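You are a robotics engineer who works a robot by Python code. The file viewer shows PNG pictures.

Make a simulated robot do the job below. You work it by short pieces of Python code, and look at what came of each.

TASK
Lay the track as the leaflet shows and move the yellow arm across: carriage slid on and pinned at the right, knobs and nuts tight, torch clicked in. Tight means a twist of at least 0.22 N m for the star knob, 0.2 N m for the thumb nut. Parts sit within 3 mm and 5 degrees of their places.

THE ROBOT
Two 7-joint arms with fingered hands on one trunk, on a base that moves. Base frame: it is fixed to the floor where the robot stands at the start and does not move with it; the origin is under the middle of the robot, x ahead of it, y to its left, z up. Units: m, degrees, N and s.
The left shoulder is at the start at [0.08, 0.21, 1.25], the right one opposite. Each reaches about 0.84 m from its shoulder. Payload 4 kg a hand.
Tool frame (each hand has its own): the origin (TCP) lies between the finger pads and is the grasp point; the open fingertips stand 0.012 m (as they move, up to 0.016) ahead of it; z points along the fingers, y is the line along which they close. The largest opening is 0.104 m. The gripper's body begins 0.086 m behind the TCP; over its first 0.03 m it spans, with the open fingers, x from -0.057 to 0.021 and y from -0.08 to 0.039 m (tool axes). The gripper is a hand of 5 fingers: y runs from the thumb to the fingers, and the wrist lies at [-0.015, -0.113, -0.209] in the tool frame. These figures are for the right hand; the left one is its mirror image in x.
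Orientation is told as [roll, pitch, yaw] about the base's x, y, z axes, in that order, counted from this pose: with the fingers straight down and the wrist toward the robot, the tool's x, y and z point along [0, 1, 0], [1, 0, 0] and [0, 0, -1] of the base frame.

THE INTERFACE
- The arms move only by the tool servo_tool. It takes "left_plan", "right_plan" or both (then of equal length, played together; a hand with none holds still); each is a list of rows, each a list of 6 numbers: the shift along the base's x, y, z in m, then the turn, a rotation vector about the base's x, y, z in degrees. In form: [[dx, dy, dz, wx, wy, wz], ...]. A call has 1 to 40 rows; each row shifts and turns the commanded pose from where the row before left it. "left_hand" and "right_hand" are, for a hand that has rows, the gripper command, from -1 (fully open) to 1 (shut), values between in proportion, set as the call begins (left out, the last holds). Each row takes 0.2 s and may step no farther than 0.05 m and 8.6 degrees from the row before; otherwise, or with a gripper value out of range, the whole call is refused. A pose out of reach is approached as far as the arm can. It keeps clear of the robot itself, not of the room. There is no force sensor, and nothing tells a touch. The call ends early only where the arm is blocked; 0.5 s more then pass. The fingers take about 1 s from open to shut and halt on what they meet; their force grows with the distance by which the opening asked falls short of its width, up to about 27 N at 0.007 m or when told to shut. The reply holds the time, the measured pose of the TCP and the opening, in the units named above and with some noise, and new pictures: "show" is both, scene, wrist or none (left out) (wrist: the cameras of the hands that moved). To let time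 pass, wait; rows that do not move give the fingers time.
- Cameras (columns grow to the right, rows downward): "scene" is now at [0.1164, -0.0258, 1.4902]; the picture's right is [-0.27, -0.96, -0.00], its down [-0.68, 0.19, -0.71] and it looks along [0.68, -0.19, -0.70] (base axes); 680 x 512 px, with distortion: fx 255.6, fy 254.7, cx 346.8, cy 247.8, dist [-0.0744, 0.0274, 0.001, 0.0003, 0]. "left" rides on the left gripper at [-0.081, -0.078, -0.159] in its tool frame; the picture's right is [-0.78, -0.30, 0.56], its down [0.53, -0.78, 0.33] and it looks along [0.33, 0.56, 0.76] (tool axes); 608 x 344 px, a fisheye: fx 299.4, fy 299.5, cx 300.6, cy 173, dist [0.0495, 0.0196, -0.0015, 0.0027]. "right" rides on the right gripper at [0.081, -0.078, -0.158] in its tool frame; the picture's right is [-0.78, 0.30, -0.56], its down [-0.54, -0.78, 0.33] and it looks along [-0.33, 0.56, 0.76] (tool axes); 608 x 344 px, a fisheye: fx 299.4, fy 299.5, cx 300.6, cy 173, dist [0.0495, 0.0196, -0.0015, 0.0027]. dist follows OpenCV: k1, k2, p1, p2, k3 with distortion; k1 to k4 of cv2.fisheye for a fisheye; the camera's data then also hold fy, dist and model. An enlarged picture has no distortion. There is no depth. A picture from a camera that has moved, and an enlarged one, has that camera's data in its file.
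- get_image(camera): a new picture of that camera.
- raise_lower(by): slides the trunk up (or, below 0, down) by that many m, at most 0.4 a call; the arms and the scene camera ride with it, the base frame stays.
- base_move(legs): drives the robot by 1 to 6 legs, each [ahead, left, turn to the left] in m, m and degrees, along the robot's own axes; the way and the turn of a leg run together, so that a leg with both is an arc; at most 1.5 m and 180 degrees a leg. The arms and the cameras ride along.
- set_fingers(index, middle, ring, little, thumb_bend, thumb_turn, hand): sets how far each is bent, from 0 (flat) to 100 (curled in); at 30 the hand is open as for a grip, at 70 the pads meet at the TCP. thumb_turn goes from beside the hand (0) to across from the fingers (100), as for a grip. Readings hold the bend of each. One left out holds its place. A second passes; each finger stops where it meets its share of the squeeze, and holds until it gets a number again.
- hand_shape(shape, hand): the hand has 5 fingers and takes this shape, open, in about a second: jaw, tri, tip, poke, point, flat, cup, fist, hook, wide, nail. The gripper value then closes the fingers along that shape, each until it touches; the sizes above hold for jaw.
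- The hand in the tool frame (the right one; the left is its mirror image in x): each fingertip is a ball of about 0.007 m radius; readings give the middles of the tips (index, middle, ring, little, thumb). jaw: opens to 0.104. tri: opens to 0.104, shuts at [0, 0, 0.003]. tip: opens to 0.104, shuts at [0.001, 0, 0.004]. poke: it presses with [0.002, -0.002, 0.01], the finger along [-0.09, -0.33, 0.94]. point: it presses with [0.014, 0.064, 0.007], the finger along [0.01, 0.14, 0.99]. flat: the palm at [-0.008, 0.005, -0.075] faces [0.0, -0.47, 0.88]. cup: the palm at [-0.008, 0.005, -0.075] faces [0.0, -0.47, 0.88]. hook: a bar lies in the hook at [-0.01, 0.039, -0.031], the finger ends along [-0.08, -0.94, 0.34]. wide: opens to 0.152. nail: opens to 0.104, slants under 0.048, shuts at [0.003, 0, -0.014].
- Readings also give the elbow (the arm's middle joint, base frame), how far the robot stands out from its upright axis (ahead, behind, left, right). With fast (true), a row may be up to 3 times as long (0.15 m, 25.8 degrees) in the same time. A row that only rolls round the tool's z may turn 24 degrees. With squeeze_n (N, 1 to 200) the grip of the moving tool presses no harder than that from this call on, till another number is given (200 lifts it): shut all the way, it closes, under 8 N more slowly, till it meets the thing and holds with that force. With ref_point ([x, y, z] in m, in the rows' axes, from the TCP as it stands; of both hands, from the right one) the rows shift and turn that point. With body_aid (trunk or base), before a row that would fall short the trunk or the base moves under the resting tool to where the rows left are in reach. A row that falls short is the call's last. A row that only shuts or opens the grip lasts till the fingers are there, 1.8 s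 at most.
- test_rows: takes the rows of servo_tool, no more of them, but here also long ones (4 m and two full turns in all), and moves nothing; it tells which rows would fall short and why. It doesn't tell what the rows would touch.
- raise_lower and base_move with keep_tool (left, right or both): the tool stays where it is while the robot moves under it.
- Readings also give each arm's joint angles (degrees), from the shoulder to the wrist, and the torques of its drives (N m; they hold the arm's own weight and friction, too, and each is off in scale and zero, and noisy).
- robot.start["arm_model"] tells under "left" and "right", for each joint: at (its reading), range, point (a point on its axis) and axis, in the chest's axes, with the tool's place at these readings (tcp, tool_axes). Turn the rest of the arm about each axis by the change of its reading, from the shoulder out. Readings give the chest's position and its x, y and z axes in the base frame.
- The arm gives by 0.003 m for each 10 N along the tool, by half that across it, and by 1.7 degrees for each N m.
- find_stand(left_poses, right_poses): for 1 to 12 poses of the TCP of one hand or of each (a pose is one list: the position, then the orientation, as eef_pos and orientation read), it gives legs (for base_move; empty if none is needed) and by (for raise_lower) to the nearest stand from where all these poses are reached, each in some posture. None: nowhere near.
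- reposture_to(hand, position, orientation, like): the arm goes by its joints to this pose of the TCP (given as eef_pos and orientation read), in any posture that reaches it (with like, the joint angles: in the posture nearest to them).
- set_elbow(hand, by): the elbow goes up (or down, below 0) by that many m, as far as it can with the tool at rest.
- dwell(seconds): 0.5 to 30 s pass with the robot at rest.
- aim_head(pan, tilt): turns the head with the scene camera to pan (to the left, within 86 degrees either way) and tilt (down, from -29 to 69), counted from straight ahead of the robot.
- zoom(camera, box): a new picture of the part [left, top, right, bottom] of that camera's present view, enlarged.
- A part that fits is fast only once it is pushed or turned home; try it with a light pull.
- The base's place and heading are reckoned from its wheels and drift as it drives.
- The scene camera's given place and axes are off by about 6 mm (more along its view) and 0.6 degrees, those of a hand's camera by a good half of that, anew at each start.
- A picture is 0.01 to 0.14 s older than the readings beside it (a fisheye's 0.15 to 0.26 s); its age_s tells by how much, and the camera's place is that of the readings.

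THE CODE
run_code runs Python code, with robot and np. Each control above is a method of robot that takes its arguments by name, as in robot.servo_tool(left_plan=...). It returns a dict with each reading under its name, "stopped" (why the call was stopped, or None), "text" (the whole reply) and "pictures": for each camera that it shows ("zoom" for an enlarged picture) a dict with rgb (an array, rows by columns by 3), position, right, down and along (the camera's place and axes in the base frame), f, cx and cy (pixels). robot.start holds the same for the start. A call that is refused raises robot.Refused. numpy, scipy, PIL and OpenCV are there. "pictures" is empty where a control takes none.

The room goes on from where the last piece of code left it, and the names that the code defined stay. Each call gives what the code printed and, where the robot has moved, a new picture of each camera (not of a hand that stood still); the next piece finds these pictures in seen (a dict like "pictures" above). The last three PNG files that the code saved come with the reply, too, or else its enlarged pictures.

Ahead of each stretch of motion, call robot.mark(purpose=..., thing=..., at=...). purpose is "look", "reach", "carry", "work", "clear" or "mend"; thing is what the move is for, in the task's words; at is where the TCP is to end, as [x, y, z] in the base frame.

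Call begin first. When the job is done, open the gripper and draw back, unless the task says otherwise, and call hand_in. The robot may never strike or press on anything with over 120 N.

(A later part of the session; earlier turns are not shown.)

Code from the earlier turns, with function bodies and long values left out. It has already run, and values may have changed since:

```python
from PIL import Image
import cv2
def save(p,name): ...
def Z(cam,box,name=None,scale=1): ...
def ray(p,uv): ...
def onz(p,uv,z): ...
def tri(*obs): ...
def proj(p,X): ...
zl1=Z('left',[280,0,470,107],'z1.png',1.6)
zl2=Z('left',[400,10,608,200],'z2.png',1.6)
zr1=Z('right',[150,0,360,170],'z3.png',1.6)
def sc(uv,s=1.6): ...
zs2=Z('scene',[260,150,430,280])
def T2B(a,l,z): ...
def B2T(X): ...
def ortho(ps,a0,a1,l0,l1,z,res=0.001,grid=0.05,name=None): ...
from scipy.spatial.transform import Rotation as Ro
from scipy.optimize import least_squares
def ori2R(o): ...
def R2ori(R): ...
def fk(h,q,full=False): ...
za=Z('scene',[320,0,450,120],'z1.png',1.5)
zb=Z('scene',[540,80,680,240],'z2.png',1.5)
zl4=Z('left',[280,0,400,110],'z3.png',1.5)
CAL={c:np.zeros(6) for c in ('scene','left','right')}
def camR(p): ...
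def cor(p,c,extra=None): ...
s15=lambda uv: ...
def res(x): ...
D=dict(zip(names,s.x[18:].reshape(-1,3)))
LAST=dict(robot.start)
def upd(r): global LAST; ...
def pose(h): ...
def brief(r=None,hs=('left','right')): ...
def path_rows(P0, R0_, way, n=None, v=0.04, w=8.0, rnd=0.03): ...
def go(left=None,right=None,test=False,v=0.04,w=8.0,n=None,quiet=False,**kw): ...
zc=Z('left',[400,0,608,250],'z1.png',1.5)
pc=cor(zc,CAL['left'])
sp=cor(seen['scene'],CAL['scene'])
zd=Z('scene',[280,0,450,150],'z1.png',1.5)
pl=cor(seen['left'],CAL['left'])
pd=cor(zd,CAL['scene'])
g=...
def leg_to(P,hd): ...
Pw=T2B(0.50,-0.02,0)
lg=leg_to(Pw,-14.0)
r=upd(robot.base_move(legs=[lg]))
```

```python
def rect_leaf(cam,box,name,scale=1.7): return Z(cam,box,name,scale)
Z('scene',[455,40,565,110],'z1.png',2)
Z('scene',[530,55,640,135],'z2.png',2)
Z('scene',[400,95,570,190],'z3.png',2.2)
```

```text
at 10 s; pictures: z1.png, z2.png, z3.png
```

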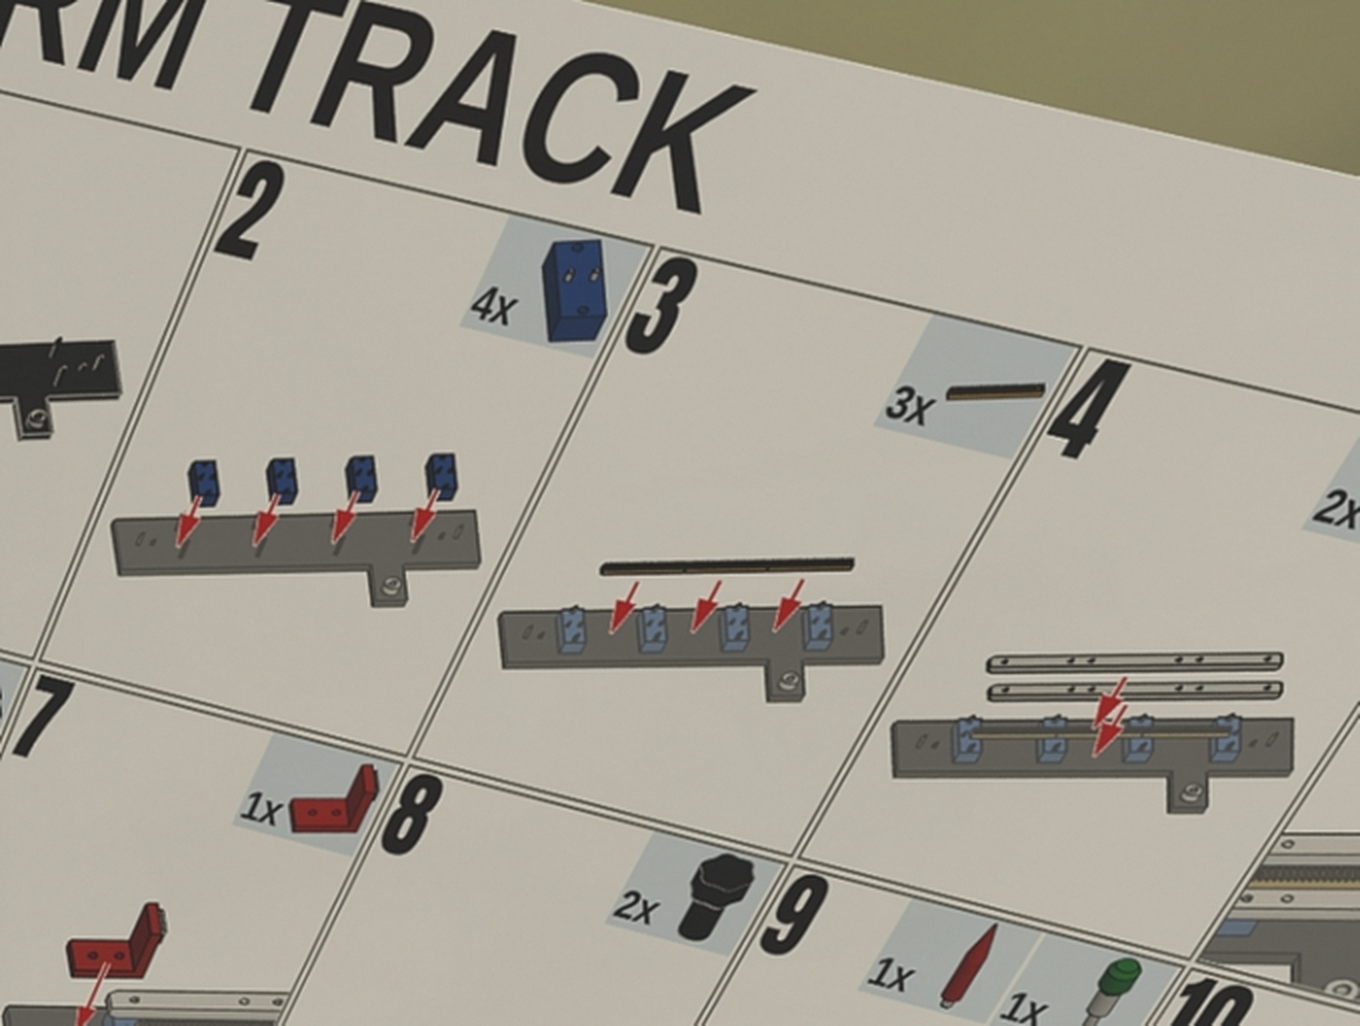

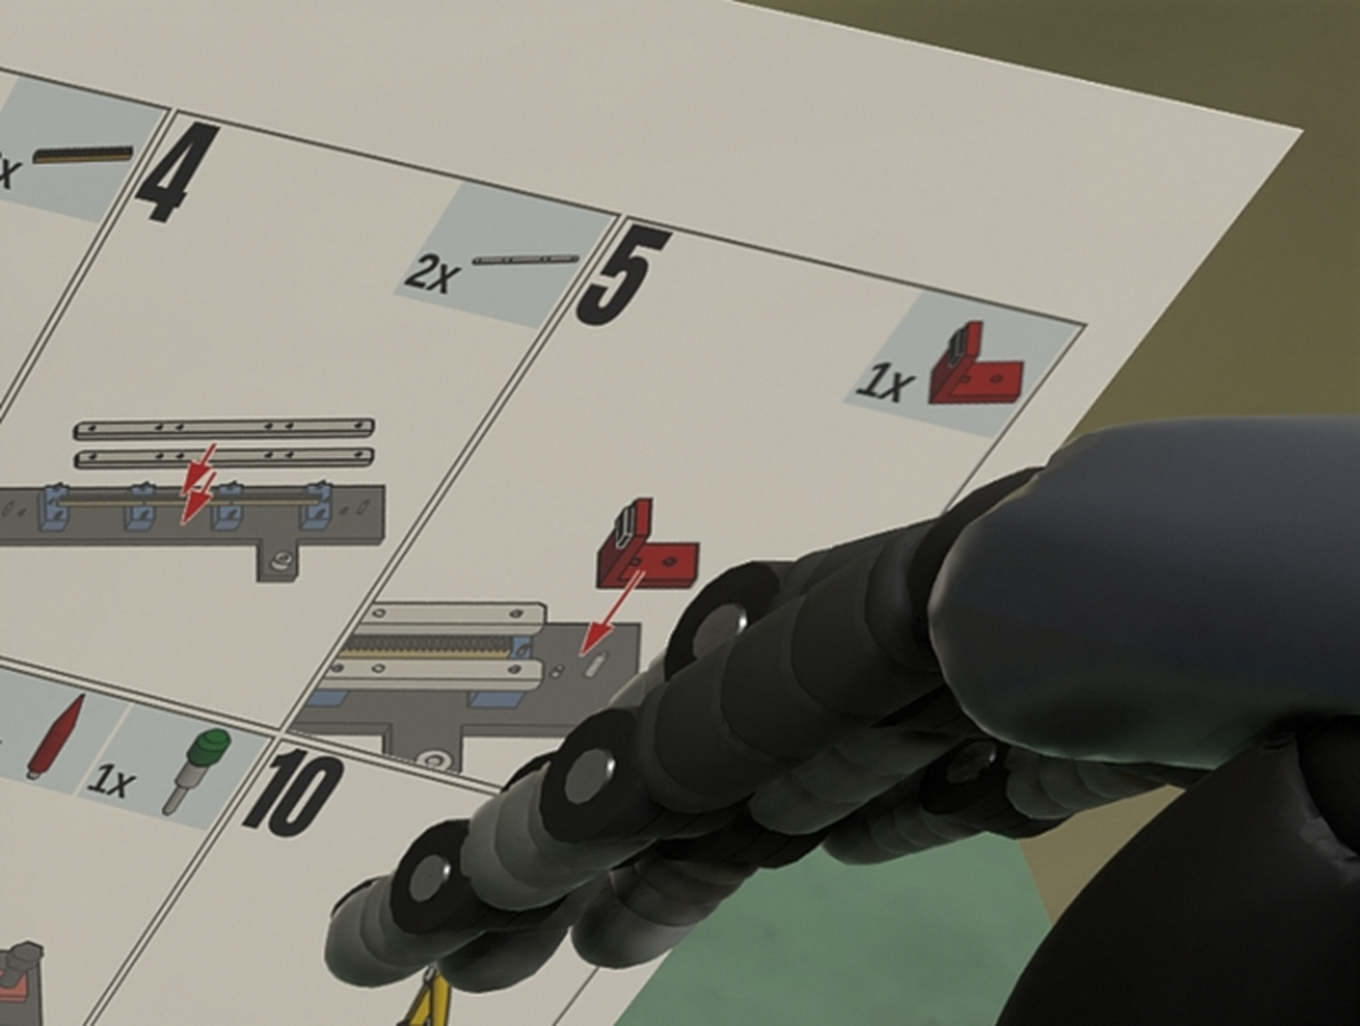

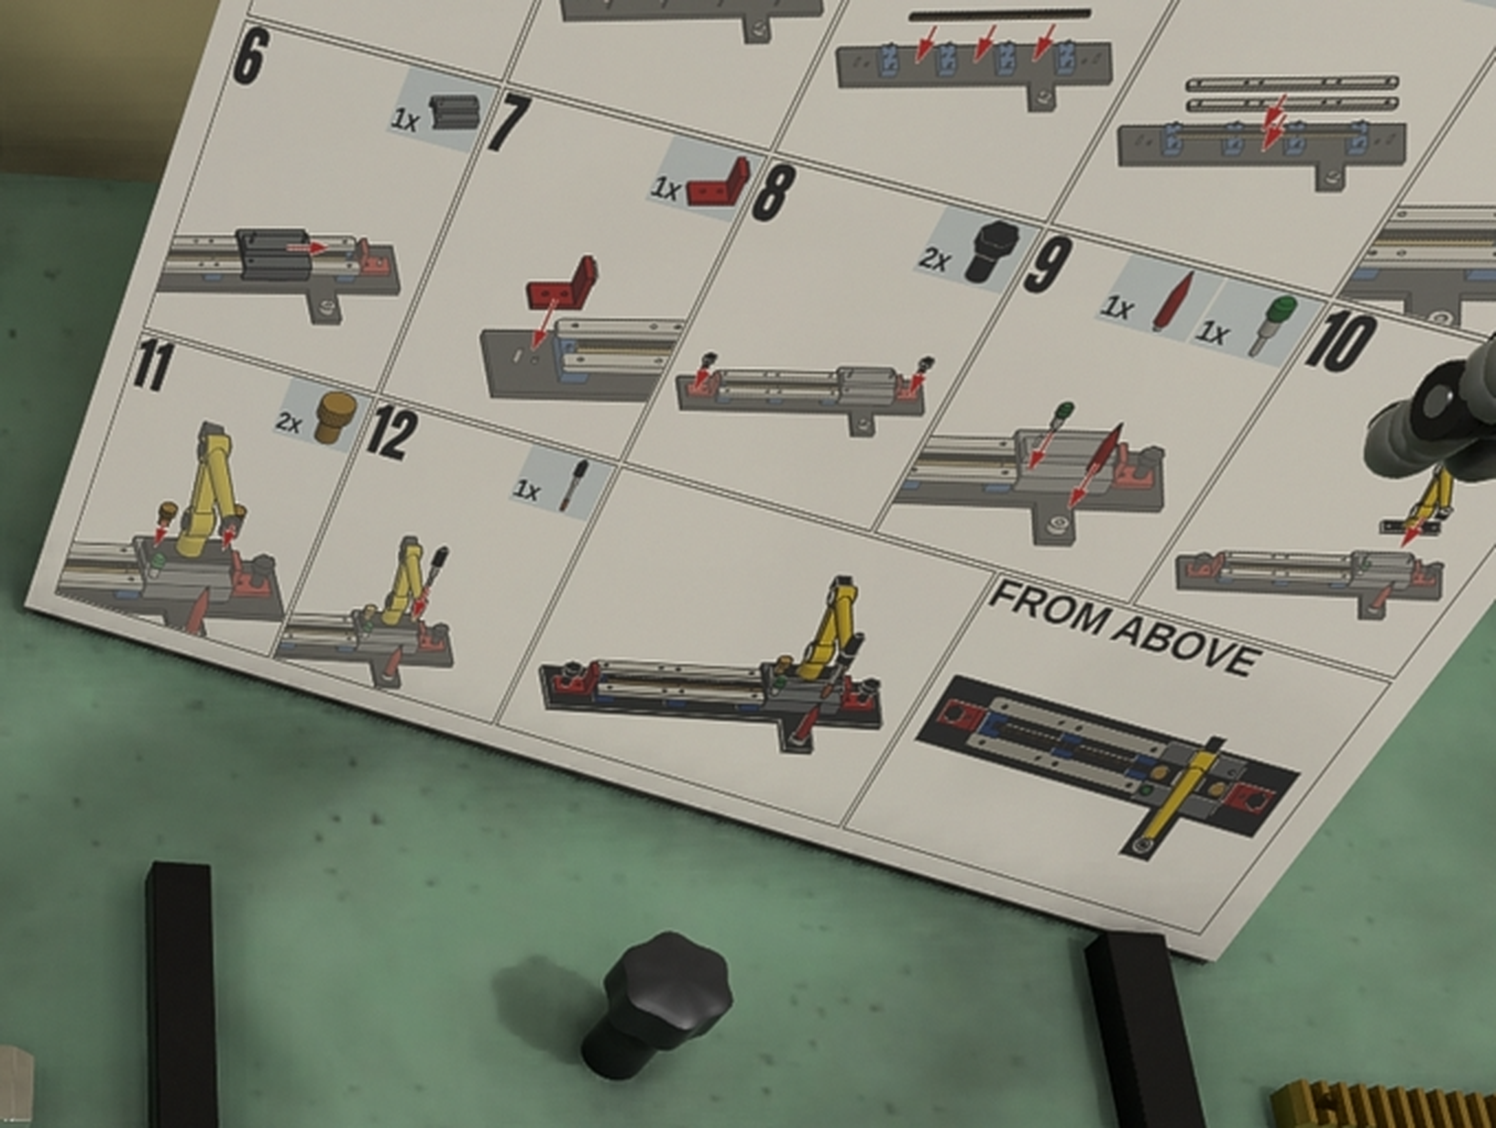

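```python
lib=r'''
from scipy.ndimage import map_coordinates, gaussian_filter
def Tm(t,rv=(0,0,0)):
    T=np.eye(4);T[:3,:3]=Ro.from_rotvec(rv).as_matrix();T[:3,3]=t;return T
def Tz(x,y,z,yaw=0): return Tm((x,y,z),(0,0,np.radians(yaw)))
def TR(P,R):
    T=np.eye(4);T[:3,:3]=R;T[:3,3]=P;return T
def ap(T,X): return np.asarray(X,float)@T[:3,:3].T+T[:3,3]
inv=np.linalg.inv
def show6(T): return np.r_[T[:3,3]*1000,Ro.from_matrix(T[:3,:3]).as_euler('xyz',degrees=True)].round(2).tolist()
def tool(h): return TR(*pose(h))
def C(p): return cor(p,CAL[p['cam']])
def zoom_at(cam,X,margin=8,minsz=None,name=None,scale=1):
    raw=C(dict(robot.get_image(camera=cam)['pictures'][cam],cam=cam))
    X=np.array(X,float).reshape(-1,3)
    uv=proj(raw,X).reshape(-1,2);lo=uv.min(0)-margin;hi=uv.max(0)+margin
    h,w=raw['rgb'].shape[:2];c=(lo+hi)/2;s=hi-lo
    if cam=='scene':
        k=max(s[0]/113,s[1]/85,1 if minsz is None else minsz);s=np.array([113,85])*k
    else: s=np.ones(2)*max(s.max(),100*(minsz or 1))
    s=np.minimum(s,[w,h]);c=np.clip(c,s/2,np.array([w,h])-s/2)
    p=Z(cam,np.r_[c-s/2,c+s/2],name,scale);p['cam']=cam;p['t']=LAST['t']
    p['tools']={k:tool(k) for k in ('left','right')};p['tips']={k:np.array(LAST[k+'_fingertips']) for k in ('left','right')}
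    return p
# primitives: ('box',lo,hi) ('circ',c,r[,axis sign]) ('cyl',c,h,r) ('line',p0,p1,[normals])
def prim_samples(prims,cam,ds):
    P=[];Tn=[];V=[];ID=[]
    def line(a,b,vis,n,i):
        a=np.array(a,float);b=np.array(b,float);t=(np.arange(n)+0.5)/n*0.92+0.04
        P.append(a+t[:,None]*(b-a));Tn.append(np.tile((b-a)/np.linalg.norm(b-a),(n,1)));V.append(np.full(n,vis));ID.append(np.full(n,i))
    for i,pr in enumerate(prims):
        k=pr[0]
        if k in('box','boxtop'):
            lo,hi=np.array(pr[1],float),np.array(pr[2],float);ns=pr[3]
            for ax in range(3):
                o1,o2=[a for a in range(3) if a!=ax]
                for s1 in (0,1):
                    for s2 in (0,1):
                        a=lo.copy();a[o1]=(lo,hi)[s1][o1];a[o2]=(lo,hi)[s2][o2];b=a.copy();b[ax]=hi[ax]
                        d=cam-(a+b)/2;d/=np.linalg.norm(d)
                        f1=d[o1]*(2*s1-1);f2=d[o2]*(2*s2-1)
                        vis=max(f1,f2)>0.12 and min(abs(f1),abs(f2))>0.04
                        if k=='boxtop' and (ax==2 or s2==0): vis=False
                        line(a,b,vis,ns[ax],i)
        elif k=='line':
            d=cam-(np.array(pr[1])+pr[2])/2;d/=np.linalg.norm(d)
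            line(pr[1],pr[2],len(pr)<5 or max(d@np.array(n) for n in pr[4])>0.1,pr[3],i)
        elif k in('circ','near','far'):
            n=pr[3] if len(pr)>3 else 16;th=np.arange(n)*2*np.pi/n;u=np.c_[np.cos(th),np.sin(th),0*th]
            P.append(np.array(pr[1])+pr[2]*u);Tn.append(np.c_[-np.sin(th),np.cos(th),0*th]);ID.append(np.full(n,i))
            d=cam-pr[1];dh=d[:2]/np.linalg.norm(d[:2]);c=u[:,:2]@dh
            V.append(np.full(n,d[2]>0) if k=='circ' else (c>0.2 if k=='near' else c<-0.2))
        elif k=='cyl':
            c=np.array(pr[1],float);d=cam-c;D=np.linalg.norm(d[:2]);dh=d[:2]/D;r=pr[3]
            ca=min(r/D,0.9);sa=np.sqrt(1-ca*ca)
            for s in(-1,1):
                o=np.r_[r*(ca*dh+s*sa*np.array([-dh[1],dh[0]])),0]
                line(c+o,c+o+[0,0,pr[2]],D/np.linalg.norm(d)>0.15,pr[4] if len(pr)>4 else 6,i)
    return np.concatenate(P),np.concatenate(Tn),np.concatenate(V),np.concatenate(ID)
def box_hit(o,X,lo,hi):
    d=X-o;d=np.where(abs(d)<1e-12,1e-12,d);t1=(np.array(lo)-o)/d;t2=(np.array(hi)-o)/d
    tn=np.minimum(t1,t2).max(1);tf=np.maximum(t1,t2).min(1);L=np.linalg.norm(d,axis=1)
    return (tn<tf)&((tf-tn)*L>0.0006)&((1-tn)*L>0.0012)&(tf>0)
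def seg_dist(o,X,a,b):
    t=np.linspace(0,1,8);Q=a+t[:,None]*(b-a);d=X-o
    s=np.clip(((Q-o)@d.T)/(d*d).sum(1),0,1)
    return np.linalg.norm(o+s[...,None]*d-Q[:,None],axis=2).min(0)
def hand_caps(p):
    out=[]
    for h,T in p['tools'].items():
        m=np.array([1 if h=='right' else -1,1,1.]);tp=p['tips'][h];cs=[]
        for i,x in enumerate((0.006,-0.011,-0.028,-0.044)):
            kn=np.array([x,0.028,-0.082])*m;mid=(tp[i]+kn)/2+np.array([0,0.012+0.2*(0.06-tp[i][1]),0.006])
            cs+=[(tp[i],mid,0.0105),(mid,kn,0.013)]
        tb=np.array([0,-0.04,-0.10]);mid=(tp[4]+tb)/2+np.array([0,-0.012,0.004])
        cs+=[(tp[4],mid,0.012),(mid,tb,0.02)]
        cs+=[(np.array([-0.018,0.015,-0.09])*m,np.array([-0.015,-0.113,-0.209])*m,0.047)]
        out+=[(ap(T,a),ap(T,b),r) for a,b,r in cs]
    return out
def pj(q,X):
    X=X-q['position'];z=X@q['along'];return np.c_[X@q['right'],X@q['down']]/z[:,None]*q['f']+[q['cx'],q['cy']]
def occl(q,Xw,occ):
    o=q['position'];m=np.zeros(len(Xw),bool)
    for T,prims in occ:
        Ti=inv(T);ol=ap(Ti,o);Xl=ap(Ti,Xw)
        for pr in prims:
            if pr[0] in('box','boxtop','occ'): m|=box_hit(ol,Xl,pr[1],pr[2])
            elif pr[0]=='cyl':
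                c=np.array(pr[1],float);far=np.linalg.norm(Xl[:,:2]-c[:2],axis=1)>pr[3]*1.6
                m|=far&(seg_dist(ol,Xl,c,c+[0,0,pr[2]])<pr[3]*1.15)
    return m
def match(p,prims,T,k,occ=(),hand=True,thr=2.5,mask=None):
    q=C(p);cam=ap(inv(T),q['position']);P,Tn,V,ID=prim_samples(prims,cam,0)
    Xw=ap(T,P);uv=pj(q,Xw);t=pj(q,ap(T,P+Tn*1e-4))-uv;tl=np.linalg.norm(t,axis=1);t/=tl[:,None]+1e-12;n=np.c_[-t[:,1],t[:,0]]
    h,w=p['rgb'].shape[:2];V=V&(uv[:,0]>5)&(uv[:,0]<w-6)&(uv[:,1]>5)&(uv[:,1]<h-6)&((Xw-q['position'])@q['along']>0.03)
    V&=~occl(q,Xw,[(T,prims)]+list(occ))
    if hand:
        for a,b,r in hand_caps(p): V&=seg_dist(q['position'],Xw,a,b)>r
    for poly in p.get('hide',[]):
        V&=np.array([cv2.pointPolygonTest(np.array(poly,np.float32),(float(u),float(v)),False)<0 for u,v in uv])
    idx=np.where(V)[0]
    if len(idx)==0: return idx,np.zeros((0,2)),np.zeros((0,2)),np.zeros(0)
    if 'sm' not in p: p['sm']=gaussian_filter(p['rgb'].astype(np.float32),(0.7,0.7,0))
    s=np.arange(-k-1,k+1.01,0.5);pts=uv[idx,None,None]+s[None,:,None,None]*n[idx,None,None]+np.array([-1.5,0,1.5])[None,None,:,None]*t[idx,None,None]
    pr=np.stack([map_coordinates(p['sm'][...,c],[pts[...,1],pts[...,0]],order=1,mode='nearest').mean(2) for c in range(3)],-1)
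    g=np.linalg.norm(pr[:,2:]-pr[:,:-2],axis=2);ss=s[1:-1]
    pk=np.zeros_like(g,bool);pk[:,1:-1]=(g[:,1:-1]>=g[:,:-2])&(g[:,1:-1]>g[:,2:])&(g[:,1:-1]>thr)
    score=np.where(pk,np.minimum(g,25)**0.7*np.exp(-0.5*(ss/(0.7*k))**2),0)
    if mask is not None:
        mk=mask(pr)[:,1:-1].astype(np.uint8);mk=cv2.dilate(mk,np.ones((1,13),np.uint8))>0;score*=mk
    j=score.argmax(1);ok=score.max(1)>0;j=np.clip(j,1,len(ss)-2);a=np.arange(len(idx))
    den=g[a,j-1]-2*g[a,j]+g[a,j+1];off=ss[j]+0.5*np.where(den<0,0.5*(g[a,j-1]-g[a,j+1])/np.minimum(den,-1e-6),0)
    return idx[ok],(uv[idx]+off[:,None]*n[idx])[ok],n[idx][ok],g[a,j][ok]
def resid(p,prims,T,m,q=None):
    q=q or C(p);P=prim_samples(prims,ap(inv(T),q['position']),0)[0][m[0]]
    return ((pj(q,ap(T,P))-m[1])*m[2]).sum(1)
def overlay(p,items,name,scale=1.5,ms=None,crop=None):
    im=cv2.resize(p['rgb'],None,fx=scale,fy=scale,interpolation=cv2.INTER_CUBIC);q=C(p)
    for prims,T in items:
        P,_,V,_=prim_samples(prims,ap(inv(T),q['position']),0);Xw=ap(T,P);V&=~occl(q,Xw,[(t,pp) for pp,t in items])&((Xw-q['position'])@q['along']>0.03)
        for u in (pj(q,Xw[V])+0.5)*scale-0.5:
            if abs(u).max()<5000: cv2.circle(im,(int(u[0]*16),int(u[1]*16)),18,(255,0,255),-1,cv2.LINE_AA,4)
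    if name: Image.fromarray(im).save(name)
    return im
def fit(ps,prims,T0,dof=(0,1,2,3,4,5),ks=(14,8,4,2.5),prior=(0.004,0.004,0.004,3,3,3),occ=(),mask=None,thr=2.5,verbose=True,hand=True):
    T=T0.copy();dof=list(dof);pri=np.r_[prior[:3],np.radians(prior[3:])][dof];x=np.zeros(len(dof))
    def mk(x):
        v=np.zeros(6);v[dof]=x;return T0@Tm(v[:3],v[3:])
    for k in ks:
        ms=[match(p,prims,T,k,occ,hand,thr,mask) for p in ps];qs=[C(p) for p in ps]
        Ps=[prim_samples(prims,ap(inv(T),q['position']),0)[0][m[0]] for q,m in zip(qs,ms)]
        sg=max(k/4,0.6)
        def f(x):
            Tx=mk(x);r=np.concatenate([((pj(q,ap(Tx,P))-m[1])*m[2]).sum(1)/sg for q,P,m in zip(qs,Ps,ms)])
            return np.r_[np.sign(r)*np.sqrt(np.log1p(r*r)),x/pri]
        s=least_squares(f,x,x_scale=pri*0.1);x=s.x;T=mk(x)
    if verbose:
        sd=np.sqrt(np.diag(inv(s.jac.T@s.jac)));sd=np.array([v*1000 if d<3 else np.degrees(v) for v,d in zip(sd,dof)])
        print('fit',[(p['cam'],len(m[0]),round(float(np.median(abs(resid(p,prims,T,m)))),2) if len(m[0]) else None) for p,m in zip(ps,ms)],'sd',sd.round(2).tolist(),'moved',show6(inv(T0)@T))
    return T
def montage(ims,name,h=600):
    ims=[cv2.resize(i,(int(i.shape[1]*h/i.shape[0]),h),interpolation=cv2.INTER_AREA if i.shape[0]>h else cv2.INTER_CUBIC) for i in ims]
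    Image.fromarray(np.concatenate(ims,1)).save(name)
'''
open('lib.py','w').write(lib);exec(lib)
DIM=dict(pw=0.069,pl=0.3435,pt=0.010,px=0.0375,py=0.15,pr=0.00375,ph=0.033,dy=0.277,sy=0.305,sl=0.05,sw=0.016,sh=0.022,hr=0.0043,ky=0.009,kr=0.003,kh=0.008)
def plate(d=None,pins=(0,1,2,3),ends=True):
    d=d or DIM;m=[('box',(-d['pw'],-d['pl'],-d['pt']),(d['pw'],d['pl'],0),(30,140,2)),('occ',(-0.18,-0.22,-0.01),(-0.068,-0.15,0))]
    for j in pins:
        for s in(-1,1): c=(s*d['px'],(1.5-j)*d['py'],0); m+=[('cyl',(c[0],c[1],0.002),d['ph']-0.004,d['pr'],12),('near',c,d['pr'],12),('far',(c[0],c[1],d['ph']-0.001),d['pr'],12)]
    if ends:
        for s in(-1,1): m+=[('cyl',(0,s*d['dy'],0.001),0.005,d['pr'],3),('cyl',(0,s*d['sy'],0.002),0.017,0.004,6)]
    return m
def sleeper(d=None):
    d=d or DIM;m=[('box',(-d['sl'],-d['sw'],0),(d['sl'],d['sw'],d['sh']),(40,14,8))]
    for s in(-1,1): m+=[('circ',(s*d['px'],0,d['sh']),d['hr'],20),('cyl',(0,s*d['ky'],d['sh']+0.001),d['kh']-0.002,d['kr'],3)]
    return m
TP=Tz(*T2B(0.836,-0.257,0.863),-18.96)
TS1=Tz(*T2B(1.046,0.017,0.853),-19.5+101.1-180)
A=[zoom_at('scene',ap(TP,[[-0.07,y,0],[0.07,y-0.2,0],[0.07,y,0.03]])) for y in (0.35,0.1,-0.15)]
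A+=[zoom_at('left',ap(TP,[[-0.07,0.35,0],[0.07,0.05,0],[0.07,0.35,0],[-0.07,0.05,0]])),zoom_at('right',ap(TP,[[-0.07,0.1,0],[0.07,-0.1,0],[0.07,0.1,0],[-0.07,-0.1,0]]))]
montage([overlay(p,[(plate(),TP)],None) for p in A[:2]],'z1.png')
montage([overlay(p,[(plate(),TP)],None) for p in A[3:]],'z2.png',700)
```

```text
at 10 s; pictures: z1.png, z2.png
```

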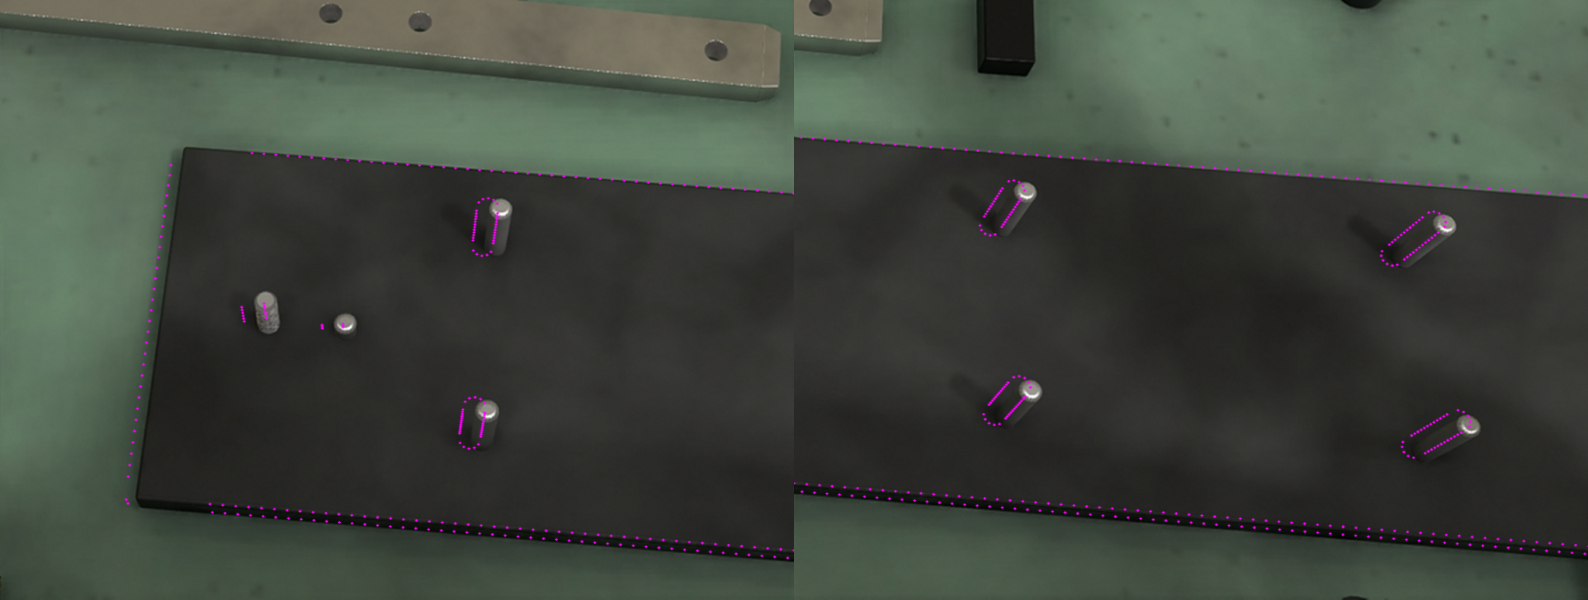

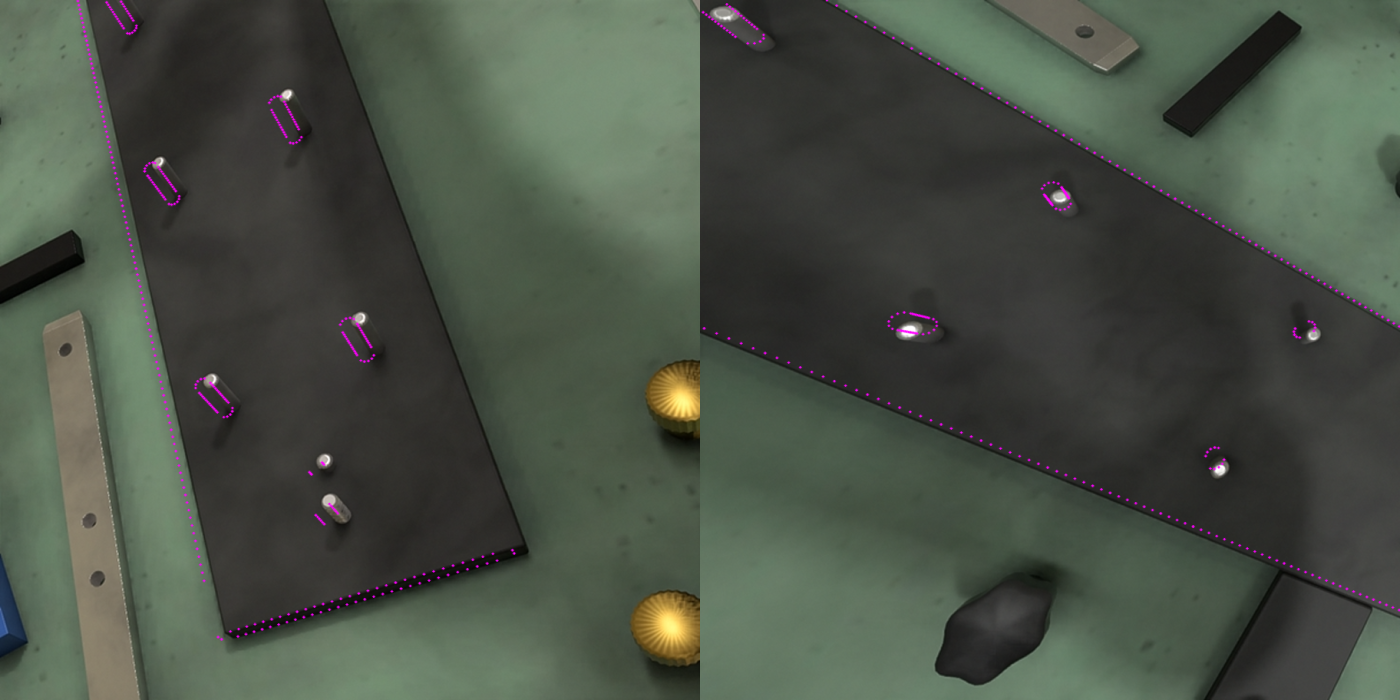

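```python
lib2=r'''
from scipy.sparse import lil_matrix
MODELS={'plate':plate,'sleeper':sleeper}
OBS=[]      # dict(p,model,obj,m,kw)
STAND={}    # stand id -> plate pose in base frame
OBJ={}      # obj -> pose in plate frame, or ('tool',hand) held: pose in tool frame
HELD={}
NOISE={}
def objT(o,stand=None,obj=None):
    stand=stand or STAND;obj=obj or OBJ
    if o['obj']=='plate': return stand[o['p']['stand']]
    if o['obj'] in HELD: return o['p']['toolx'][HELD[o['obj']]]@obj[o['obj']] if 'toolx' in o['p'] else o['p']['tools'][HELD[o['obj']]]@obj[o['obj']]
    return stand[o['p']['stand']]@obj[o['obj']]
def add_obs(p,model,obj,T,kw={},occ=(),mask=None,ks=(14,8,4,2.5),prior=(0.004,0.004,0.004,1,1,1),verbose=True,maxn=140):
    pr=MODELS[model](**kw)
    Tf=fit([p],pr,T,ks=ks,prior=prior,occ=occ,mask=mask,verbose=verbose)
    m=match(p,pr,Tf,2.5,occ,mask=mask)
    if len(m[0])>8: OBS.append(dict(p=p,model=model,obj=obj,m=m,kw=kw))
    return Tf
def BA(dims=(),obs=None,cal=True,verbose=True,sd=False,rematch=False):
    obs=obs if obs is not None else OBS
    cams=('scene','left','right');st=sorted({o['p']['stand'] for o in obs});ob=sorted({o['obj'] for o in obs}-{'plate'});ky=sorted({(o['p']['t'],o['p']['cam']) for o in obs})
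    idx={};n=0
    for k in [('c',c) for c in cams]+[('s',s) for s in st]+[('o',o) for o in ob]+[('n',k) for k in ky]: idx[k]=slice(n,n+6);n+=6
    nd=n;n+=len(dims);x=np.zeros(n)
    for c in cams: x[idx['c',c]]=CAL[c]
    for k in ky: x[idx['n',k]]=NOISE.get(k,0)
    x[nd:]=[DIM[d] for d in dims];x0=x.copy()
    S0_={s:STAND[s].copy() for s in st};O0={o:OBJ[o].copy() for o in ob}
    def one(o,x,P=None):
        p=o['p'];c=x[idx['c',p['cam']]];v=x[idx['s',p['stand']]];TS=S0_[p['stand']]@Tm(v[:3],v[3:])
        held=o['obj'] in HELD
        q=cor(p,c+(0 if held and HELD[o['obj']]==p['cam'] else x[idx['n',(p['t'],p['cam'])]]))
        if o['obj']=='plate': T=TS
        else:
            v=x[idx['o',o['obj']]];T=(p['tools'][HELD[o['obj']]] if held else TS)@O0[o['obj']]@Tm(v[:3],v[3:])
        if P is None:
            d=dict(DIM);d.update(zip(dims,x[nd:]))
            P=prim_samples(MODELS[o['model']](d,**o['kw']),ap(inv(T),q['position']),0)[0][o['m'][0]]
        return ((pj(q,ap(T,P))-o['m'][1])*o['m'][2]).sum(1),P
    pw=np.zeros(n);pm=np.zeros(n)
    for c in cams:
        s=1 if c=='scene' else 0.6
        pw[idx['c',c]]=1/np.r_[0.004*s,0.004*s,0.006*s,[np.radians(0.4*s)]*3]
        if not cal: pw[idx['c',c]]=1e7;pm[idx['c',c]]=CAL[c]
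    for k in ky: pw[idx['n',k]]=1/np.r_[[0.0003]*3,[np.radians(0.06)]*3]
    for s in st:
        pw[idx['s',s]]=1/np.r_[0.05,0.05,0.05,np.radians(0.05),np.radians(0.05),0.1]
        e=Ro.from_matrix(S0_[s][:3,:3]).as_euler('xyz');pm[idx['s',s]]=[0,0,0,-e[0],-e[1],0]
    for o in ob:
        pw[idx['o',o]]=1/np.r_[0.02,0.02,0.02,0.1,0.1,0.1]
        if o not in HELD:
            e=Ro.from_matrix(O0[o][:3,:3]).as_euler('xyz');pw[idx['o',o]][3:5]=1/np.radians(0.1);pm[idx['o',o]]=[0,0,0,-e[0],-e[1],0]
            if o in ONZ: pw[idx['o',o]][2]=1/0.0001;pm[idx['o',o]][2]=ONZ[o]-O0[o][2,3]
    pw[nd:]=1/0.003;pm[nd:]=x0[nd:]
    for it in range(6):
        H=np.diag(pw**2);g=pw**2*(x-pm);al=[]
        for o in obs:
            r,P=one(o,x);p=o['p'];al.append(r)
            cols=[i for k in (('c',p['cam']),('s',p['stand']),('o',o['obj']),('n',(p['t'],p['cam']))) if k in idx for i in range(idx[k].start,idx[k].stop)]
            J=[];
            for i in cols: xx=x.copy();xx[i]+=1e-6;J.append((one(o,xx,P)[0]-r)/1e-6)
            for i in range(nd,n): xx=x.copy();xx[i]+=1e-6;J.append((one(o,xx)[0]-r)/1e-6);cols.append(i)
            J=np.array(J).T;sg=[6,3,1.5,1,0.8,0.8][it];w=1/(1+(r/sg)**2)/1.5**2
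            H[np.ix_(cols,cols)]+=J.T@(J*w[:,None]);g[cols]+=J.T@(w*r)
        x=x-np.linalg.solve(H,g)
    for c in cams: CAL[c]=x[idx['c',c]].copy()
    for s in st: v=x[idx['s',s]];STAND[s]=S0_[s]@Tm(v[:3],v[3:])
    for o in ob: v=x[idx['o',o]];OBJ[o]=O0[o]@Tm(v[:3],v[3:])
    for k in ky: NOISE[k]=x[idx['n',k]].copy()
    DIM.update({d:float(v) for d,v in zip(dims,x[nd:])})
    SD=np.sqrt(np.diag(inv(H)));u=np.r_[[1000]*3,[180/np.pi]*3]
    if verbose:
        print('BA median px',np.median(abs(np.concatenate(al))).round(2),'worst',max((round(float(np.median(abs(r))),2),i) for i,r in enumerate(al)))
        if cal:
            for c in cams: print(' ',c,(CAL[c]*u).round(2),'sd',(SD[idx['c',c]]*u).round(2))
        if dims: print('  dims',{d:(round(DIM[d]*1000,2),round(s*1000,2)) for d,s in zip(dims,SD[nd:])})
        print('  noise max',np.abs([NOISE[k]*u for k in ky]).max(0).round(2))
    return {k:(SD[v]*u).round(2) for k,v in idx.items()}
ONZ={}
def C(p): return cor(p,CAL[p['cam']]+(NOISE.get((p.get('t'),p['cam']),0) if not p.get('nonoise') else 0))
blue=lambda pr:(pr[...,2]>pr[...,0]*1.6+8)&(pr[...,2]>pr[...,1]*1.2)
red=lambda pr:(pr[...,0]>pr[...,1]*1.8+10)
'''
open('lib2.py','w').write(lib2);exec(lib2)
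CUR=1
_za=zoom_at
def zoom_at(*a,**k):
    p=_za(*a,**k);p['stand']=CUR;return p
for p in A: p['stand']=1
st_tools={k:TR(robot.start[k+'_eef_pos'],ori2R(robot.start[k+'_orientation'])) for k in ('left','right')};st_tips={k:np.array(robot.start[k+'_fingertips']) for k in ('left','right')}
for p,t in ((zl1,0),(zl2,0),(zr1,0),(zs2,0),(za,1),(zb,1),(zl4,0)): p.update(tools=st_tools,tips=st_tips,stand=0,t=t)
DIM.update(sy=0.3035,dy=0.2755)
STAND[0]=TP.copy();STAND[1]=TP@Tz(-0.002,-0.005,0,0)
for p in (zl1,zl2,zr1,zs2,za,zb): add_obs(p,'plate','plate',STAND[0],ks=(8,4,2.5))
for p in A: add_obs(p,'plate','plate',STAND[1])
_=BA(dims=('pw','pl','pt','px','pr','ph','dy','sy'))
print(show6(STAND[0]),show6(STAND[1]))
```

```text
fit [('left', 140, 0.17)] sd [0.47, 0.05, 1.11, 0.2, 0.15, 0.1] moved [-2.78, 0.63, 5.28, 0.06, -0.03, 0.14]
fit [('left', 429, 0.16)] sd [0.2, 0.08, 0.34, 0.09, 0.08, 0.05] moved [-0.07, 0.82, 1.23, 0.51, -0.65, 0.44]
fit [('right', 389, 0.14)] sd [0.4, 0.1, 0.43, 0.07, 0.06, 0.06] moved [0.34, -0.14, 0.46, 0.26, -0.48, 0.26]
fit [('scene', 374, 0.15)] sd [0.48, 0.08, 0.44, 0.08, 0.06, 0.09] moved [-0.02, 0.57, 1.5, 0.41, -0.54, 0.53]
fit [('scene', 125, 0.12)] sd [1.02, 0.07, 0.96, 0.12, 0.12, 0.11] moved [-5.47, 0.29, 4.93, 0.14, -0.22, 0.2]
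fit [('scene', 338, 0.12)] sd [0.63, 0.29, 0.52, 0.06, 0.06, 0.07] moved [-0.79, 0.85, 1.26, 0.31, -0.45, 0.53]
fit [('scene', 244, 0.42)] sd [0.26, 0.04, 0.7, 0.1, 0.11, 0.04] moved [-0.48, 0.71, 3.7, 0.13, 0.09, -0.13]
fit [('scene', 313, 0.46)] sd [0.14, 0.13, 0.36, 0.08, 0.1, 0.03] moved [0.17, 2.08, 2.08, 0.6, -0.21, 0.08]
fit [('scene', 236, 0.46)] sd [0.2, 0.3, 0.51, 0.05, 0.07, 0.03] moved [-0.08, 4.22, 3.28, 0.16, -0.11, -0.22]
fit [('left', 313, 0.32)] sd [0.07, 0.19, 0.24, 0.07, 0.1, 0.02] moved [-4.13, 6.9, 2.04, 0.3, -0.36, -0.09]
fit [('right', 263, 0.14)] sd [0.03, 0.1, 0.2, 0.1, 0.11, 0.01] moved [0.06, -1.23, 3.76, 0.02, 0.13, -0.24]
BA median px 0.19 worst (0.32, 8)
  scene [-4.8  -1.68 -1.75 -0.57  0.13 -0.39] sd [1.19 1.2  1.59 0.08 0.07 0.1 ]
  left [-0.63  1.65  6.31 -0.05  0.03 -0.01] sd [1.26 1.14 1.52 0.11 0.1  0.11]
  right [-0.49 -1.89 -2.99  0.26  0.04  0.16] sd [1.18 1.1  1.65 0.1  0.1  0.1 ]
  dims {'pw': (69.55, np.float64(0.05)), 'pl': (344.65, np.float64(0.12)), 'pt': (10.8, np.float64(0.14)), 'px': (37.95, np.float64(0.05)), 'pr': (3.86, np.float64(0.03)), 'ph': (32.63, np.float64(0.16)), 'dy': (276.81, np.float64(0.25)), 'sy': (304.93, np.float64(0.15))}
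  noise max [0.1  0.08 0.09 0.03 0.03 0.02]
[703.26, -518.43, 861.77, 0.01, -0.04, -18.79] [699.54, -521.95, 861.46, 0.01, 0.01, -19.14]
at 10 s; pictures: none, as the robot has not moved
```

```python
DIM.update(px=0.038)
def fromholes(a,b):
    a=ap(inv(STAND[0]),a);b=ap(inv(STAND[0]),b);c=(a+b)/2;return Tz(c[0],c[1],-0.010,np.degrees(np.arctan2(b[1]-a[1],b[0]-a[0])))
OBJ['S1']=fromholes(D['slp hole R'],D['slp hole L']);OBJ['S2']=fromholes(D['S2 near hole'],D['S2 far hole']);OBJ['S3']=fromholes(D['S3 near hole'],D['S3 far hole'])
p4=onz(C(zl4),s15((169,381)),0.8735);p4b=onz(C(zl4),s15((137,273)),0.8735);OBJ['S4']=fromholes(p4,p4b)
B={}
for o,ps in (('S1',(zl1,zr1,zs2,za)),('S2',(zl1,zr1,zs2,za,zl4)),('S3',(zl1,zr1,zs2,za)),('S4',(zl1,zl4))):
    for p in ps: add_obs(p,'sleeper',o,STAND[0]@OBJ[o],mask=blue,ks=(8,4,2.5),verbose=False)
for cam in ('scene','left','right'):
    p=B[cam]=zoom_at(cam,ap(STAND[1]@OBJ['S1'],[[-.05,0,0],[.05,0,0]]))
    add_obs(p,'sleeper','S1',STAND[1]@OBJ['S1'],mask=blue,ks=(10,5,2.5))
p=B['s2']=zoom_at('scene',[(STAND[1]@OBJ[o])[:3,3] for o in ('S2','S3','S4')],margin=15)
for o in ('S2','S3'): add_obs(p,'sleeper',o,STAND[1]@OBJ[o],mask=blue,ks=(10,5,2.5))
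_=BA(dims=('pw','pl','pt','px','pr','ph','dy','sy','sl','sw','sh','hr','ky','kr'))
for o in OBJ: print(o,show6(OBJ[o]))
its=[(sleeper(),STAND[1]@OBJ[o]) for o in OBJ]
montage([overlay(B[c],its,None) for c in ('s2','right')],'z1.png',700)
```

```text
fit [('scene', 102, 0.1)] sd [0.35, 1.54, 2.19, 0.24, 0.62, 0.44] moved [3.19, 2.23, -2.02, -1.51, 0.4, -0.16]
fit [('left', 126, 0.09)] sd [0.55, 0.42, 0.91, 0.15, 0.17, 0.09] moved [-2.25, 1.8, -4.43, -0.47, -0.04, 0.15]
fit [('right', 127, 0.08)] sd [1.15, 0.98, 1.76, 0.21, 0.37, 0.21] moved [-1.81, 3.4, -1.78, -1.08, 0.67, -0.35]
fit [('scene', 99, 0.11)] sd [1.91, 0.32, 2.06, 0.45, 0.2, 0.1] moved [1.02, -0.69, -2.23, -0.46, 4.84, -0.77]
fit [('scene', 149, 0.07)] sd [2.16, 0.58, 1.89, 0.19, 0.16, 0.08] moved [4.52, 1.4, -6.59, 0.31, 3.54, 1.28]
BA median px 0.22 worst (0.88, 13)
  scene [-5.19 -2.32 -1.9  -0.59  0.12 -0.4 ] sd [1.02 0.88 1.36 0.06 0.07 0.1 ]
  left [ 0.02  2.61  6.09  0.   -0.08 -0.04] sd [1.08 0.75 1.28 0.09 0.08 0.09]
  right [ 0.14 -2.78 -3.19  0.25 -0.04  0.18] sd [0.93 0.84 1.51 0.08 0.08 0.09]
  dims {'pw': (69.58, np.float64(0.05)), 'pl': (344.65, np.float64(0.12)), 'pt': (10.75, np.float64(0.14)), 'px': (37.94, np.float64(0.05)), 'pr': (3.86, np.float64(0.03)), 'ph': (32.64, np.float64(0.16)), 'dy': (276.85, np.float64(0.25)), 'sy': (304.92, np.float64(0.15)), 'sl': (46.87, np.float64(0.15)), 'sw': (17.17, np.float64(0.06)), 'sh': (21.33, np.float64(0.1)), 'hr': (3.59, np.float64(0.14)), 'ky': (8.83, np.float64(0.16)), 'kr': (2.39, np.float64(0.14))}
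  noise max [0.06 0.08 0.05 0.06 0.04 0.02]
S1 [210.93, 270.06, -11.06, -0.07, -0.01, 100.53]
S2 [268.53, 395.8, -11.57, 0.03, 0.15, 22.54]
S3 [428.25, 398.9, -11.27, 0.0, -0.01, -3.93]
S4 [430.77, 621.59, -22.17, 0.01, -0.04, 10.49]
at 10 s; pictures: z1.png
```

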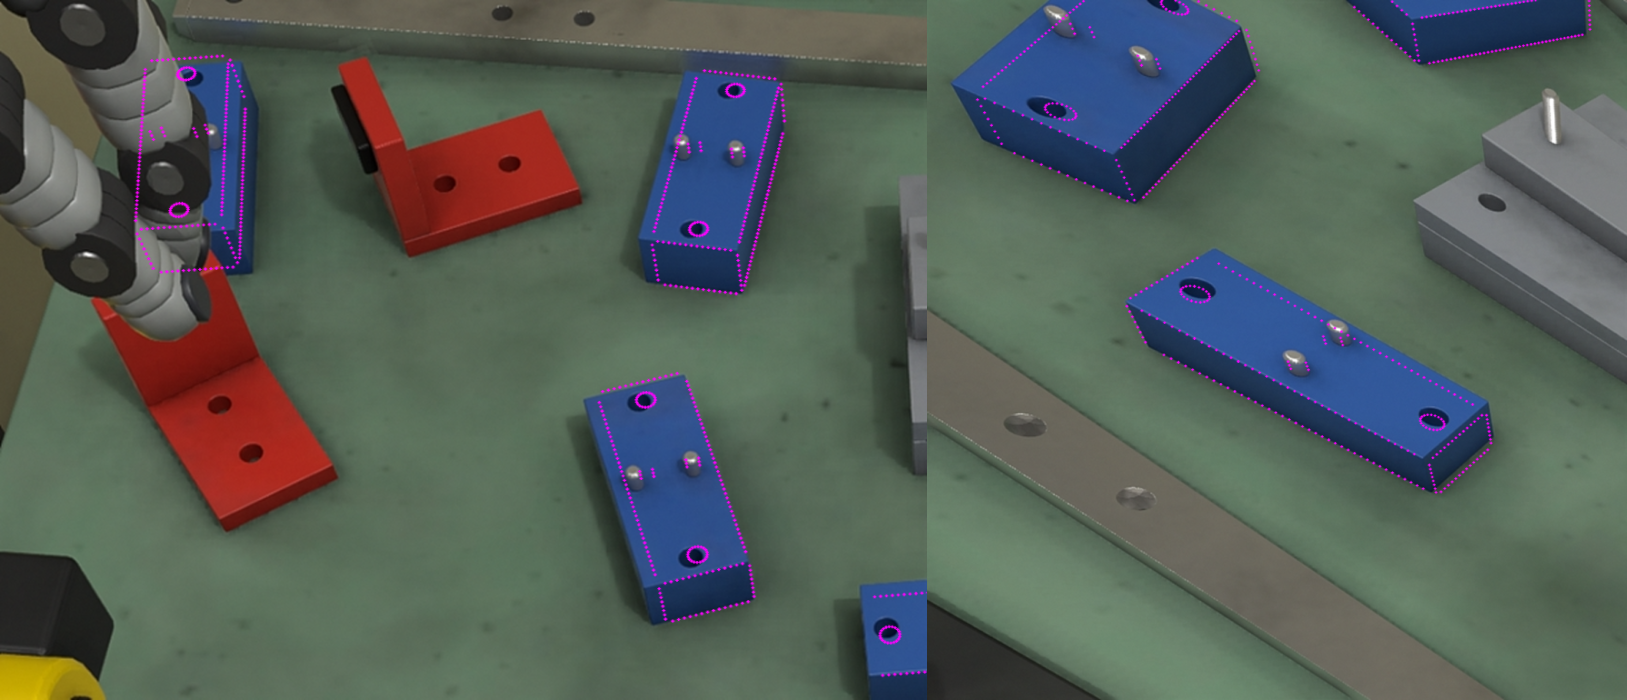

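```python
DIM.update(sw=0.020,sl=0.0475,ky=0.011,hr=0.0045,kr=0.003,sh=0.022)
OBS[:]=[o for o in OBS if o['obj']=='plate']
OBJ['S1']=fromholes(D['slp hole R'],D['slp hole L']);OBJ['S2']=fromholes(D['S2 near hole'],D['S2 far hole']);OBJ['S3']=fromholes(D['S3 near hole'],D['S3 far hole']);OBJ['S4']=fromholes(p4,p4b)
ALL=(('S1',(zl1,zr1,zs2,za,B['scene'],B['left'],B['right'])),('S2',(zl1,zr1,zs2,za,zl4,B['s2'],B['right'])),('S3',(zl1,zr1,zs2,za,B['s2'])),('S4',(zl1,zl4,za)))
for o,_ in ALL: ONZ[o]=-0.0108
for rep in range(2):
    OBS[:]=[o for o in OBS if o['obj']=='plate']
    for o,ps in ALL:
        for p in ps: add_obs(p,'sleeper',o,STAND[p['stand']]@OBJ[o],mask=blue,ks=(10,6,4,2.5) if rep==0 else (4,2.5),verbose=False,prior=(0.003,0.003,0.001,0.3,0.3,1))
    _=BA(dims=('pw','pl','pt','px','pr','ph','dy','sy','sl','sw','sh','hr','ky','kr'),verbose=rep==1)
for o in OBJ: print(o,show6(OBJ[o]))
its=[(sleeper(),STAND[1]@OBJ[o]) for o in OBJ]
montage([overlay(B[c],its,None) for c in ('s2','right')],'z1.png',700)
```

```text
BA median px 0.16 worst (0.32, 8)
  scene [-5.41 -2.64 -2.24 -0.6   0.13 -0.39] sd [1.   0.83 1.32 0.06 0.07 0.1 ]
  left [-0.46  2.1   5.52 -0.04 -0.07 -0.02] sd [1.03 0.71 1.23 0.08 0.07 0.09]
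  right [ 0.13 -2.85 -3.82  0.27 -0.03  0.16] sd [0.87 0.78 1.46 0.08 0.07 0.09]
  dims {'pw': (69.57, np.float64(0.05)), 'pl': (344.64, np.float64(0.12)), 'pt': (10.71, np.float64(0.14)), 'px': (37.93, np.float64(0.04)), 'pr': (3.85, np.float64(0.03)), 'ph': (32.69, np.float64(0.16)), 'dy': (276.83, np.float64(0.25)), 'sy': (304.93, np.float64(0.15)), 'sl': (45.85, np.float64(0.05)), 'sw': (19.83, np.float64(0.03)), 'sh': (21.36, np.float64(0.07)), 'hr': (4.28, np.float64(0.04)), 'ky': (11.27, np.float64(0.1)), 'kr': (2.32, np.float64(0.08))}
  noise max [0.07 0.09 0.11 0.07 0.03 0.03]
S1 [213.22, 271.58, -10.88, -0.1, -0.02, 100.55]
S2 [266.12, 397.78, -10.83, 0.07, -0.05, 22.58]
S3 [426.85, 401.4, -10.79, 0.01, -0.06, -3.98]
S4 [414.52, 611.28, -10.79, -0.01, -0.03, 10.44]
at 10 s; pictures: z1.png
```

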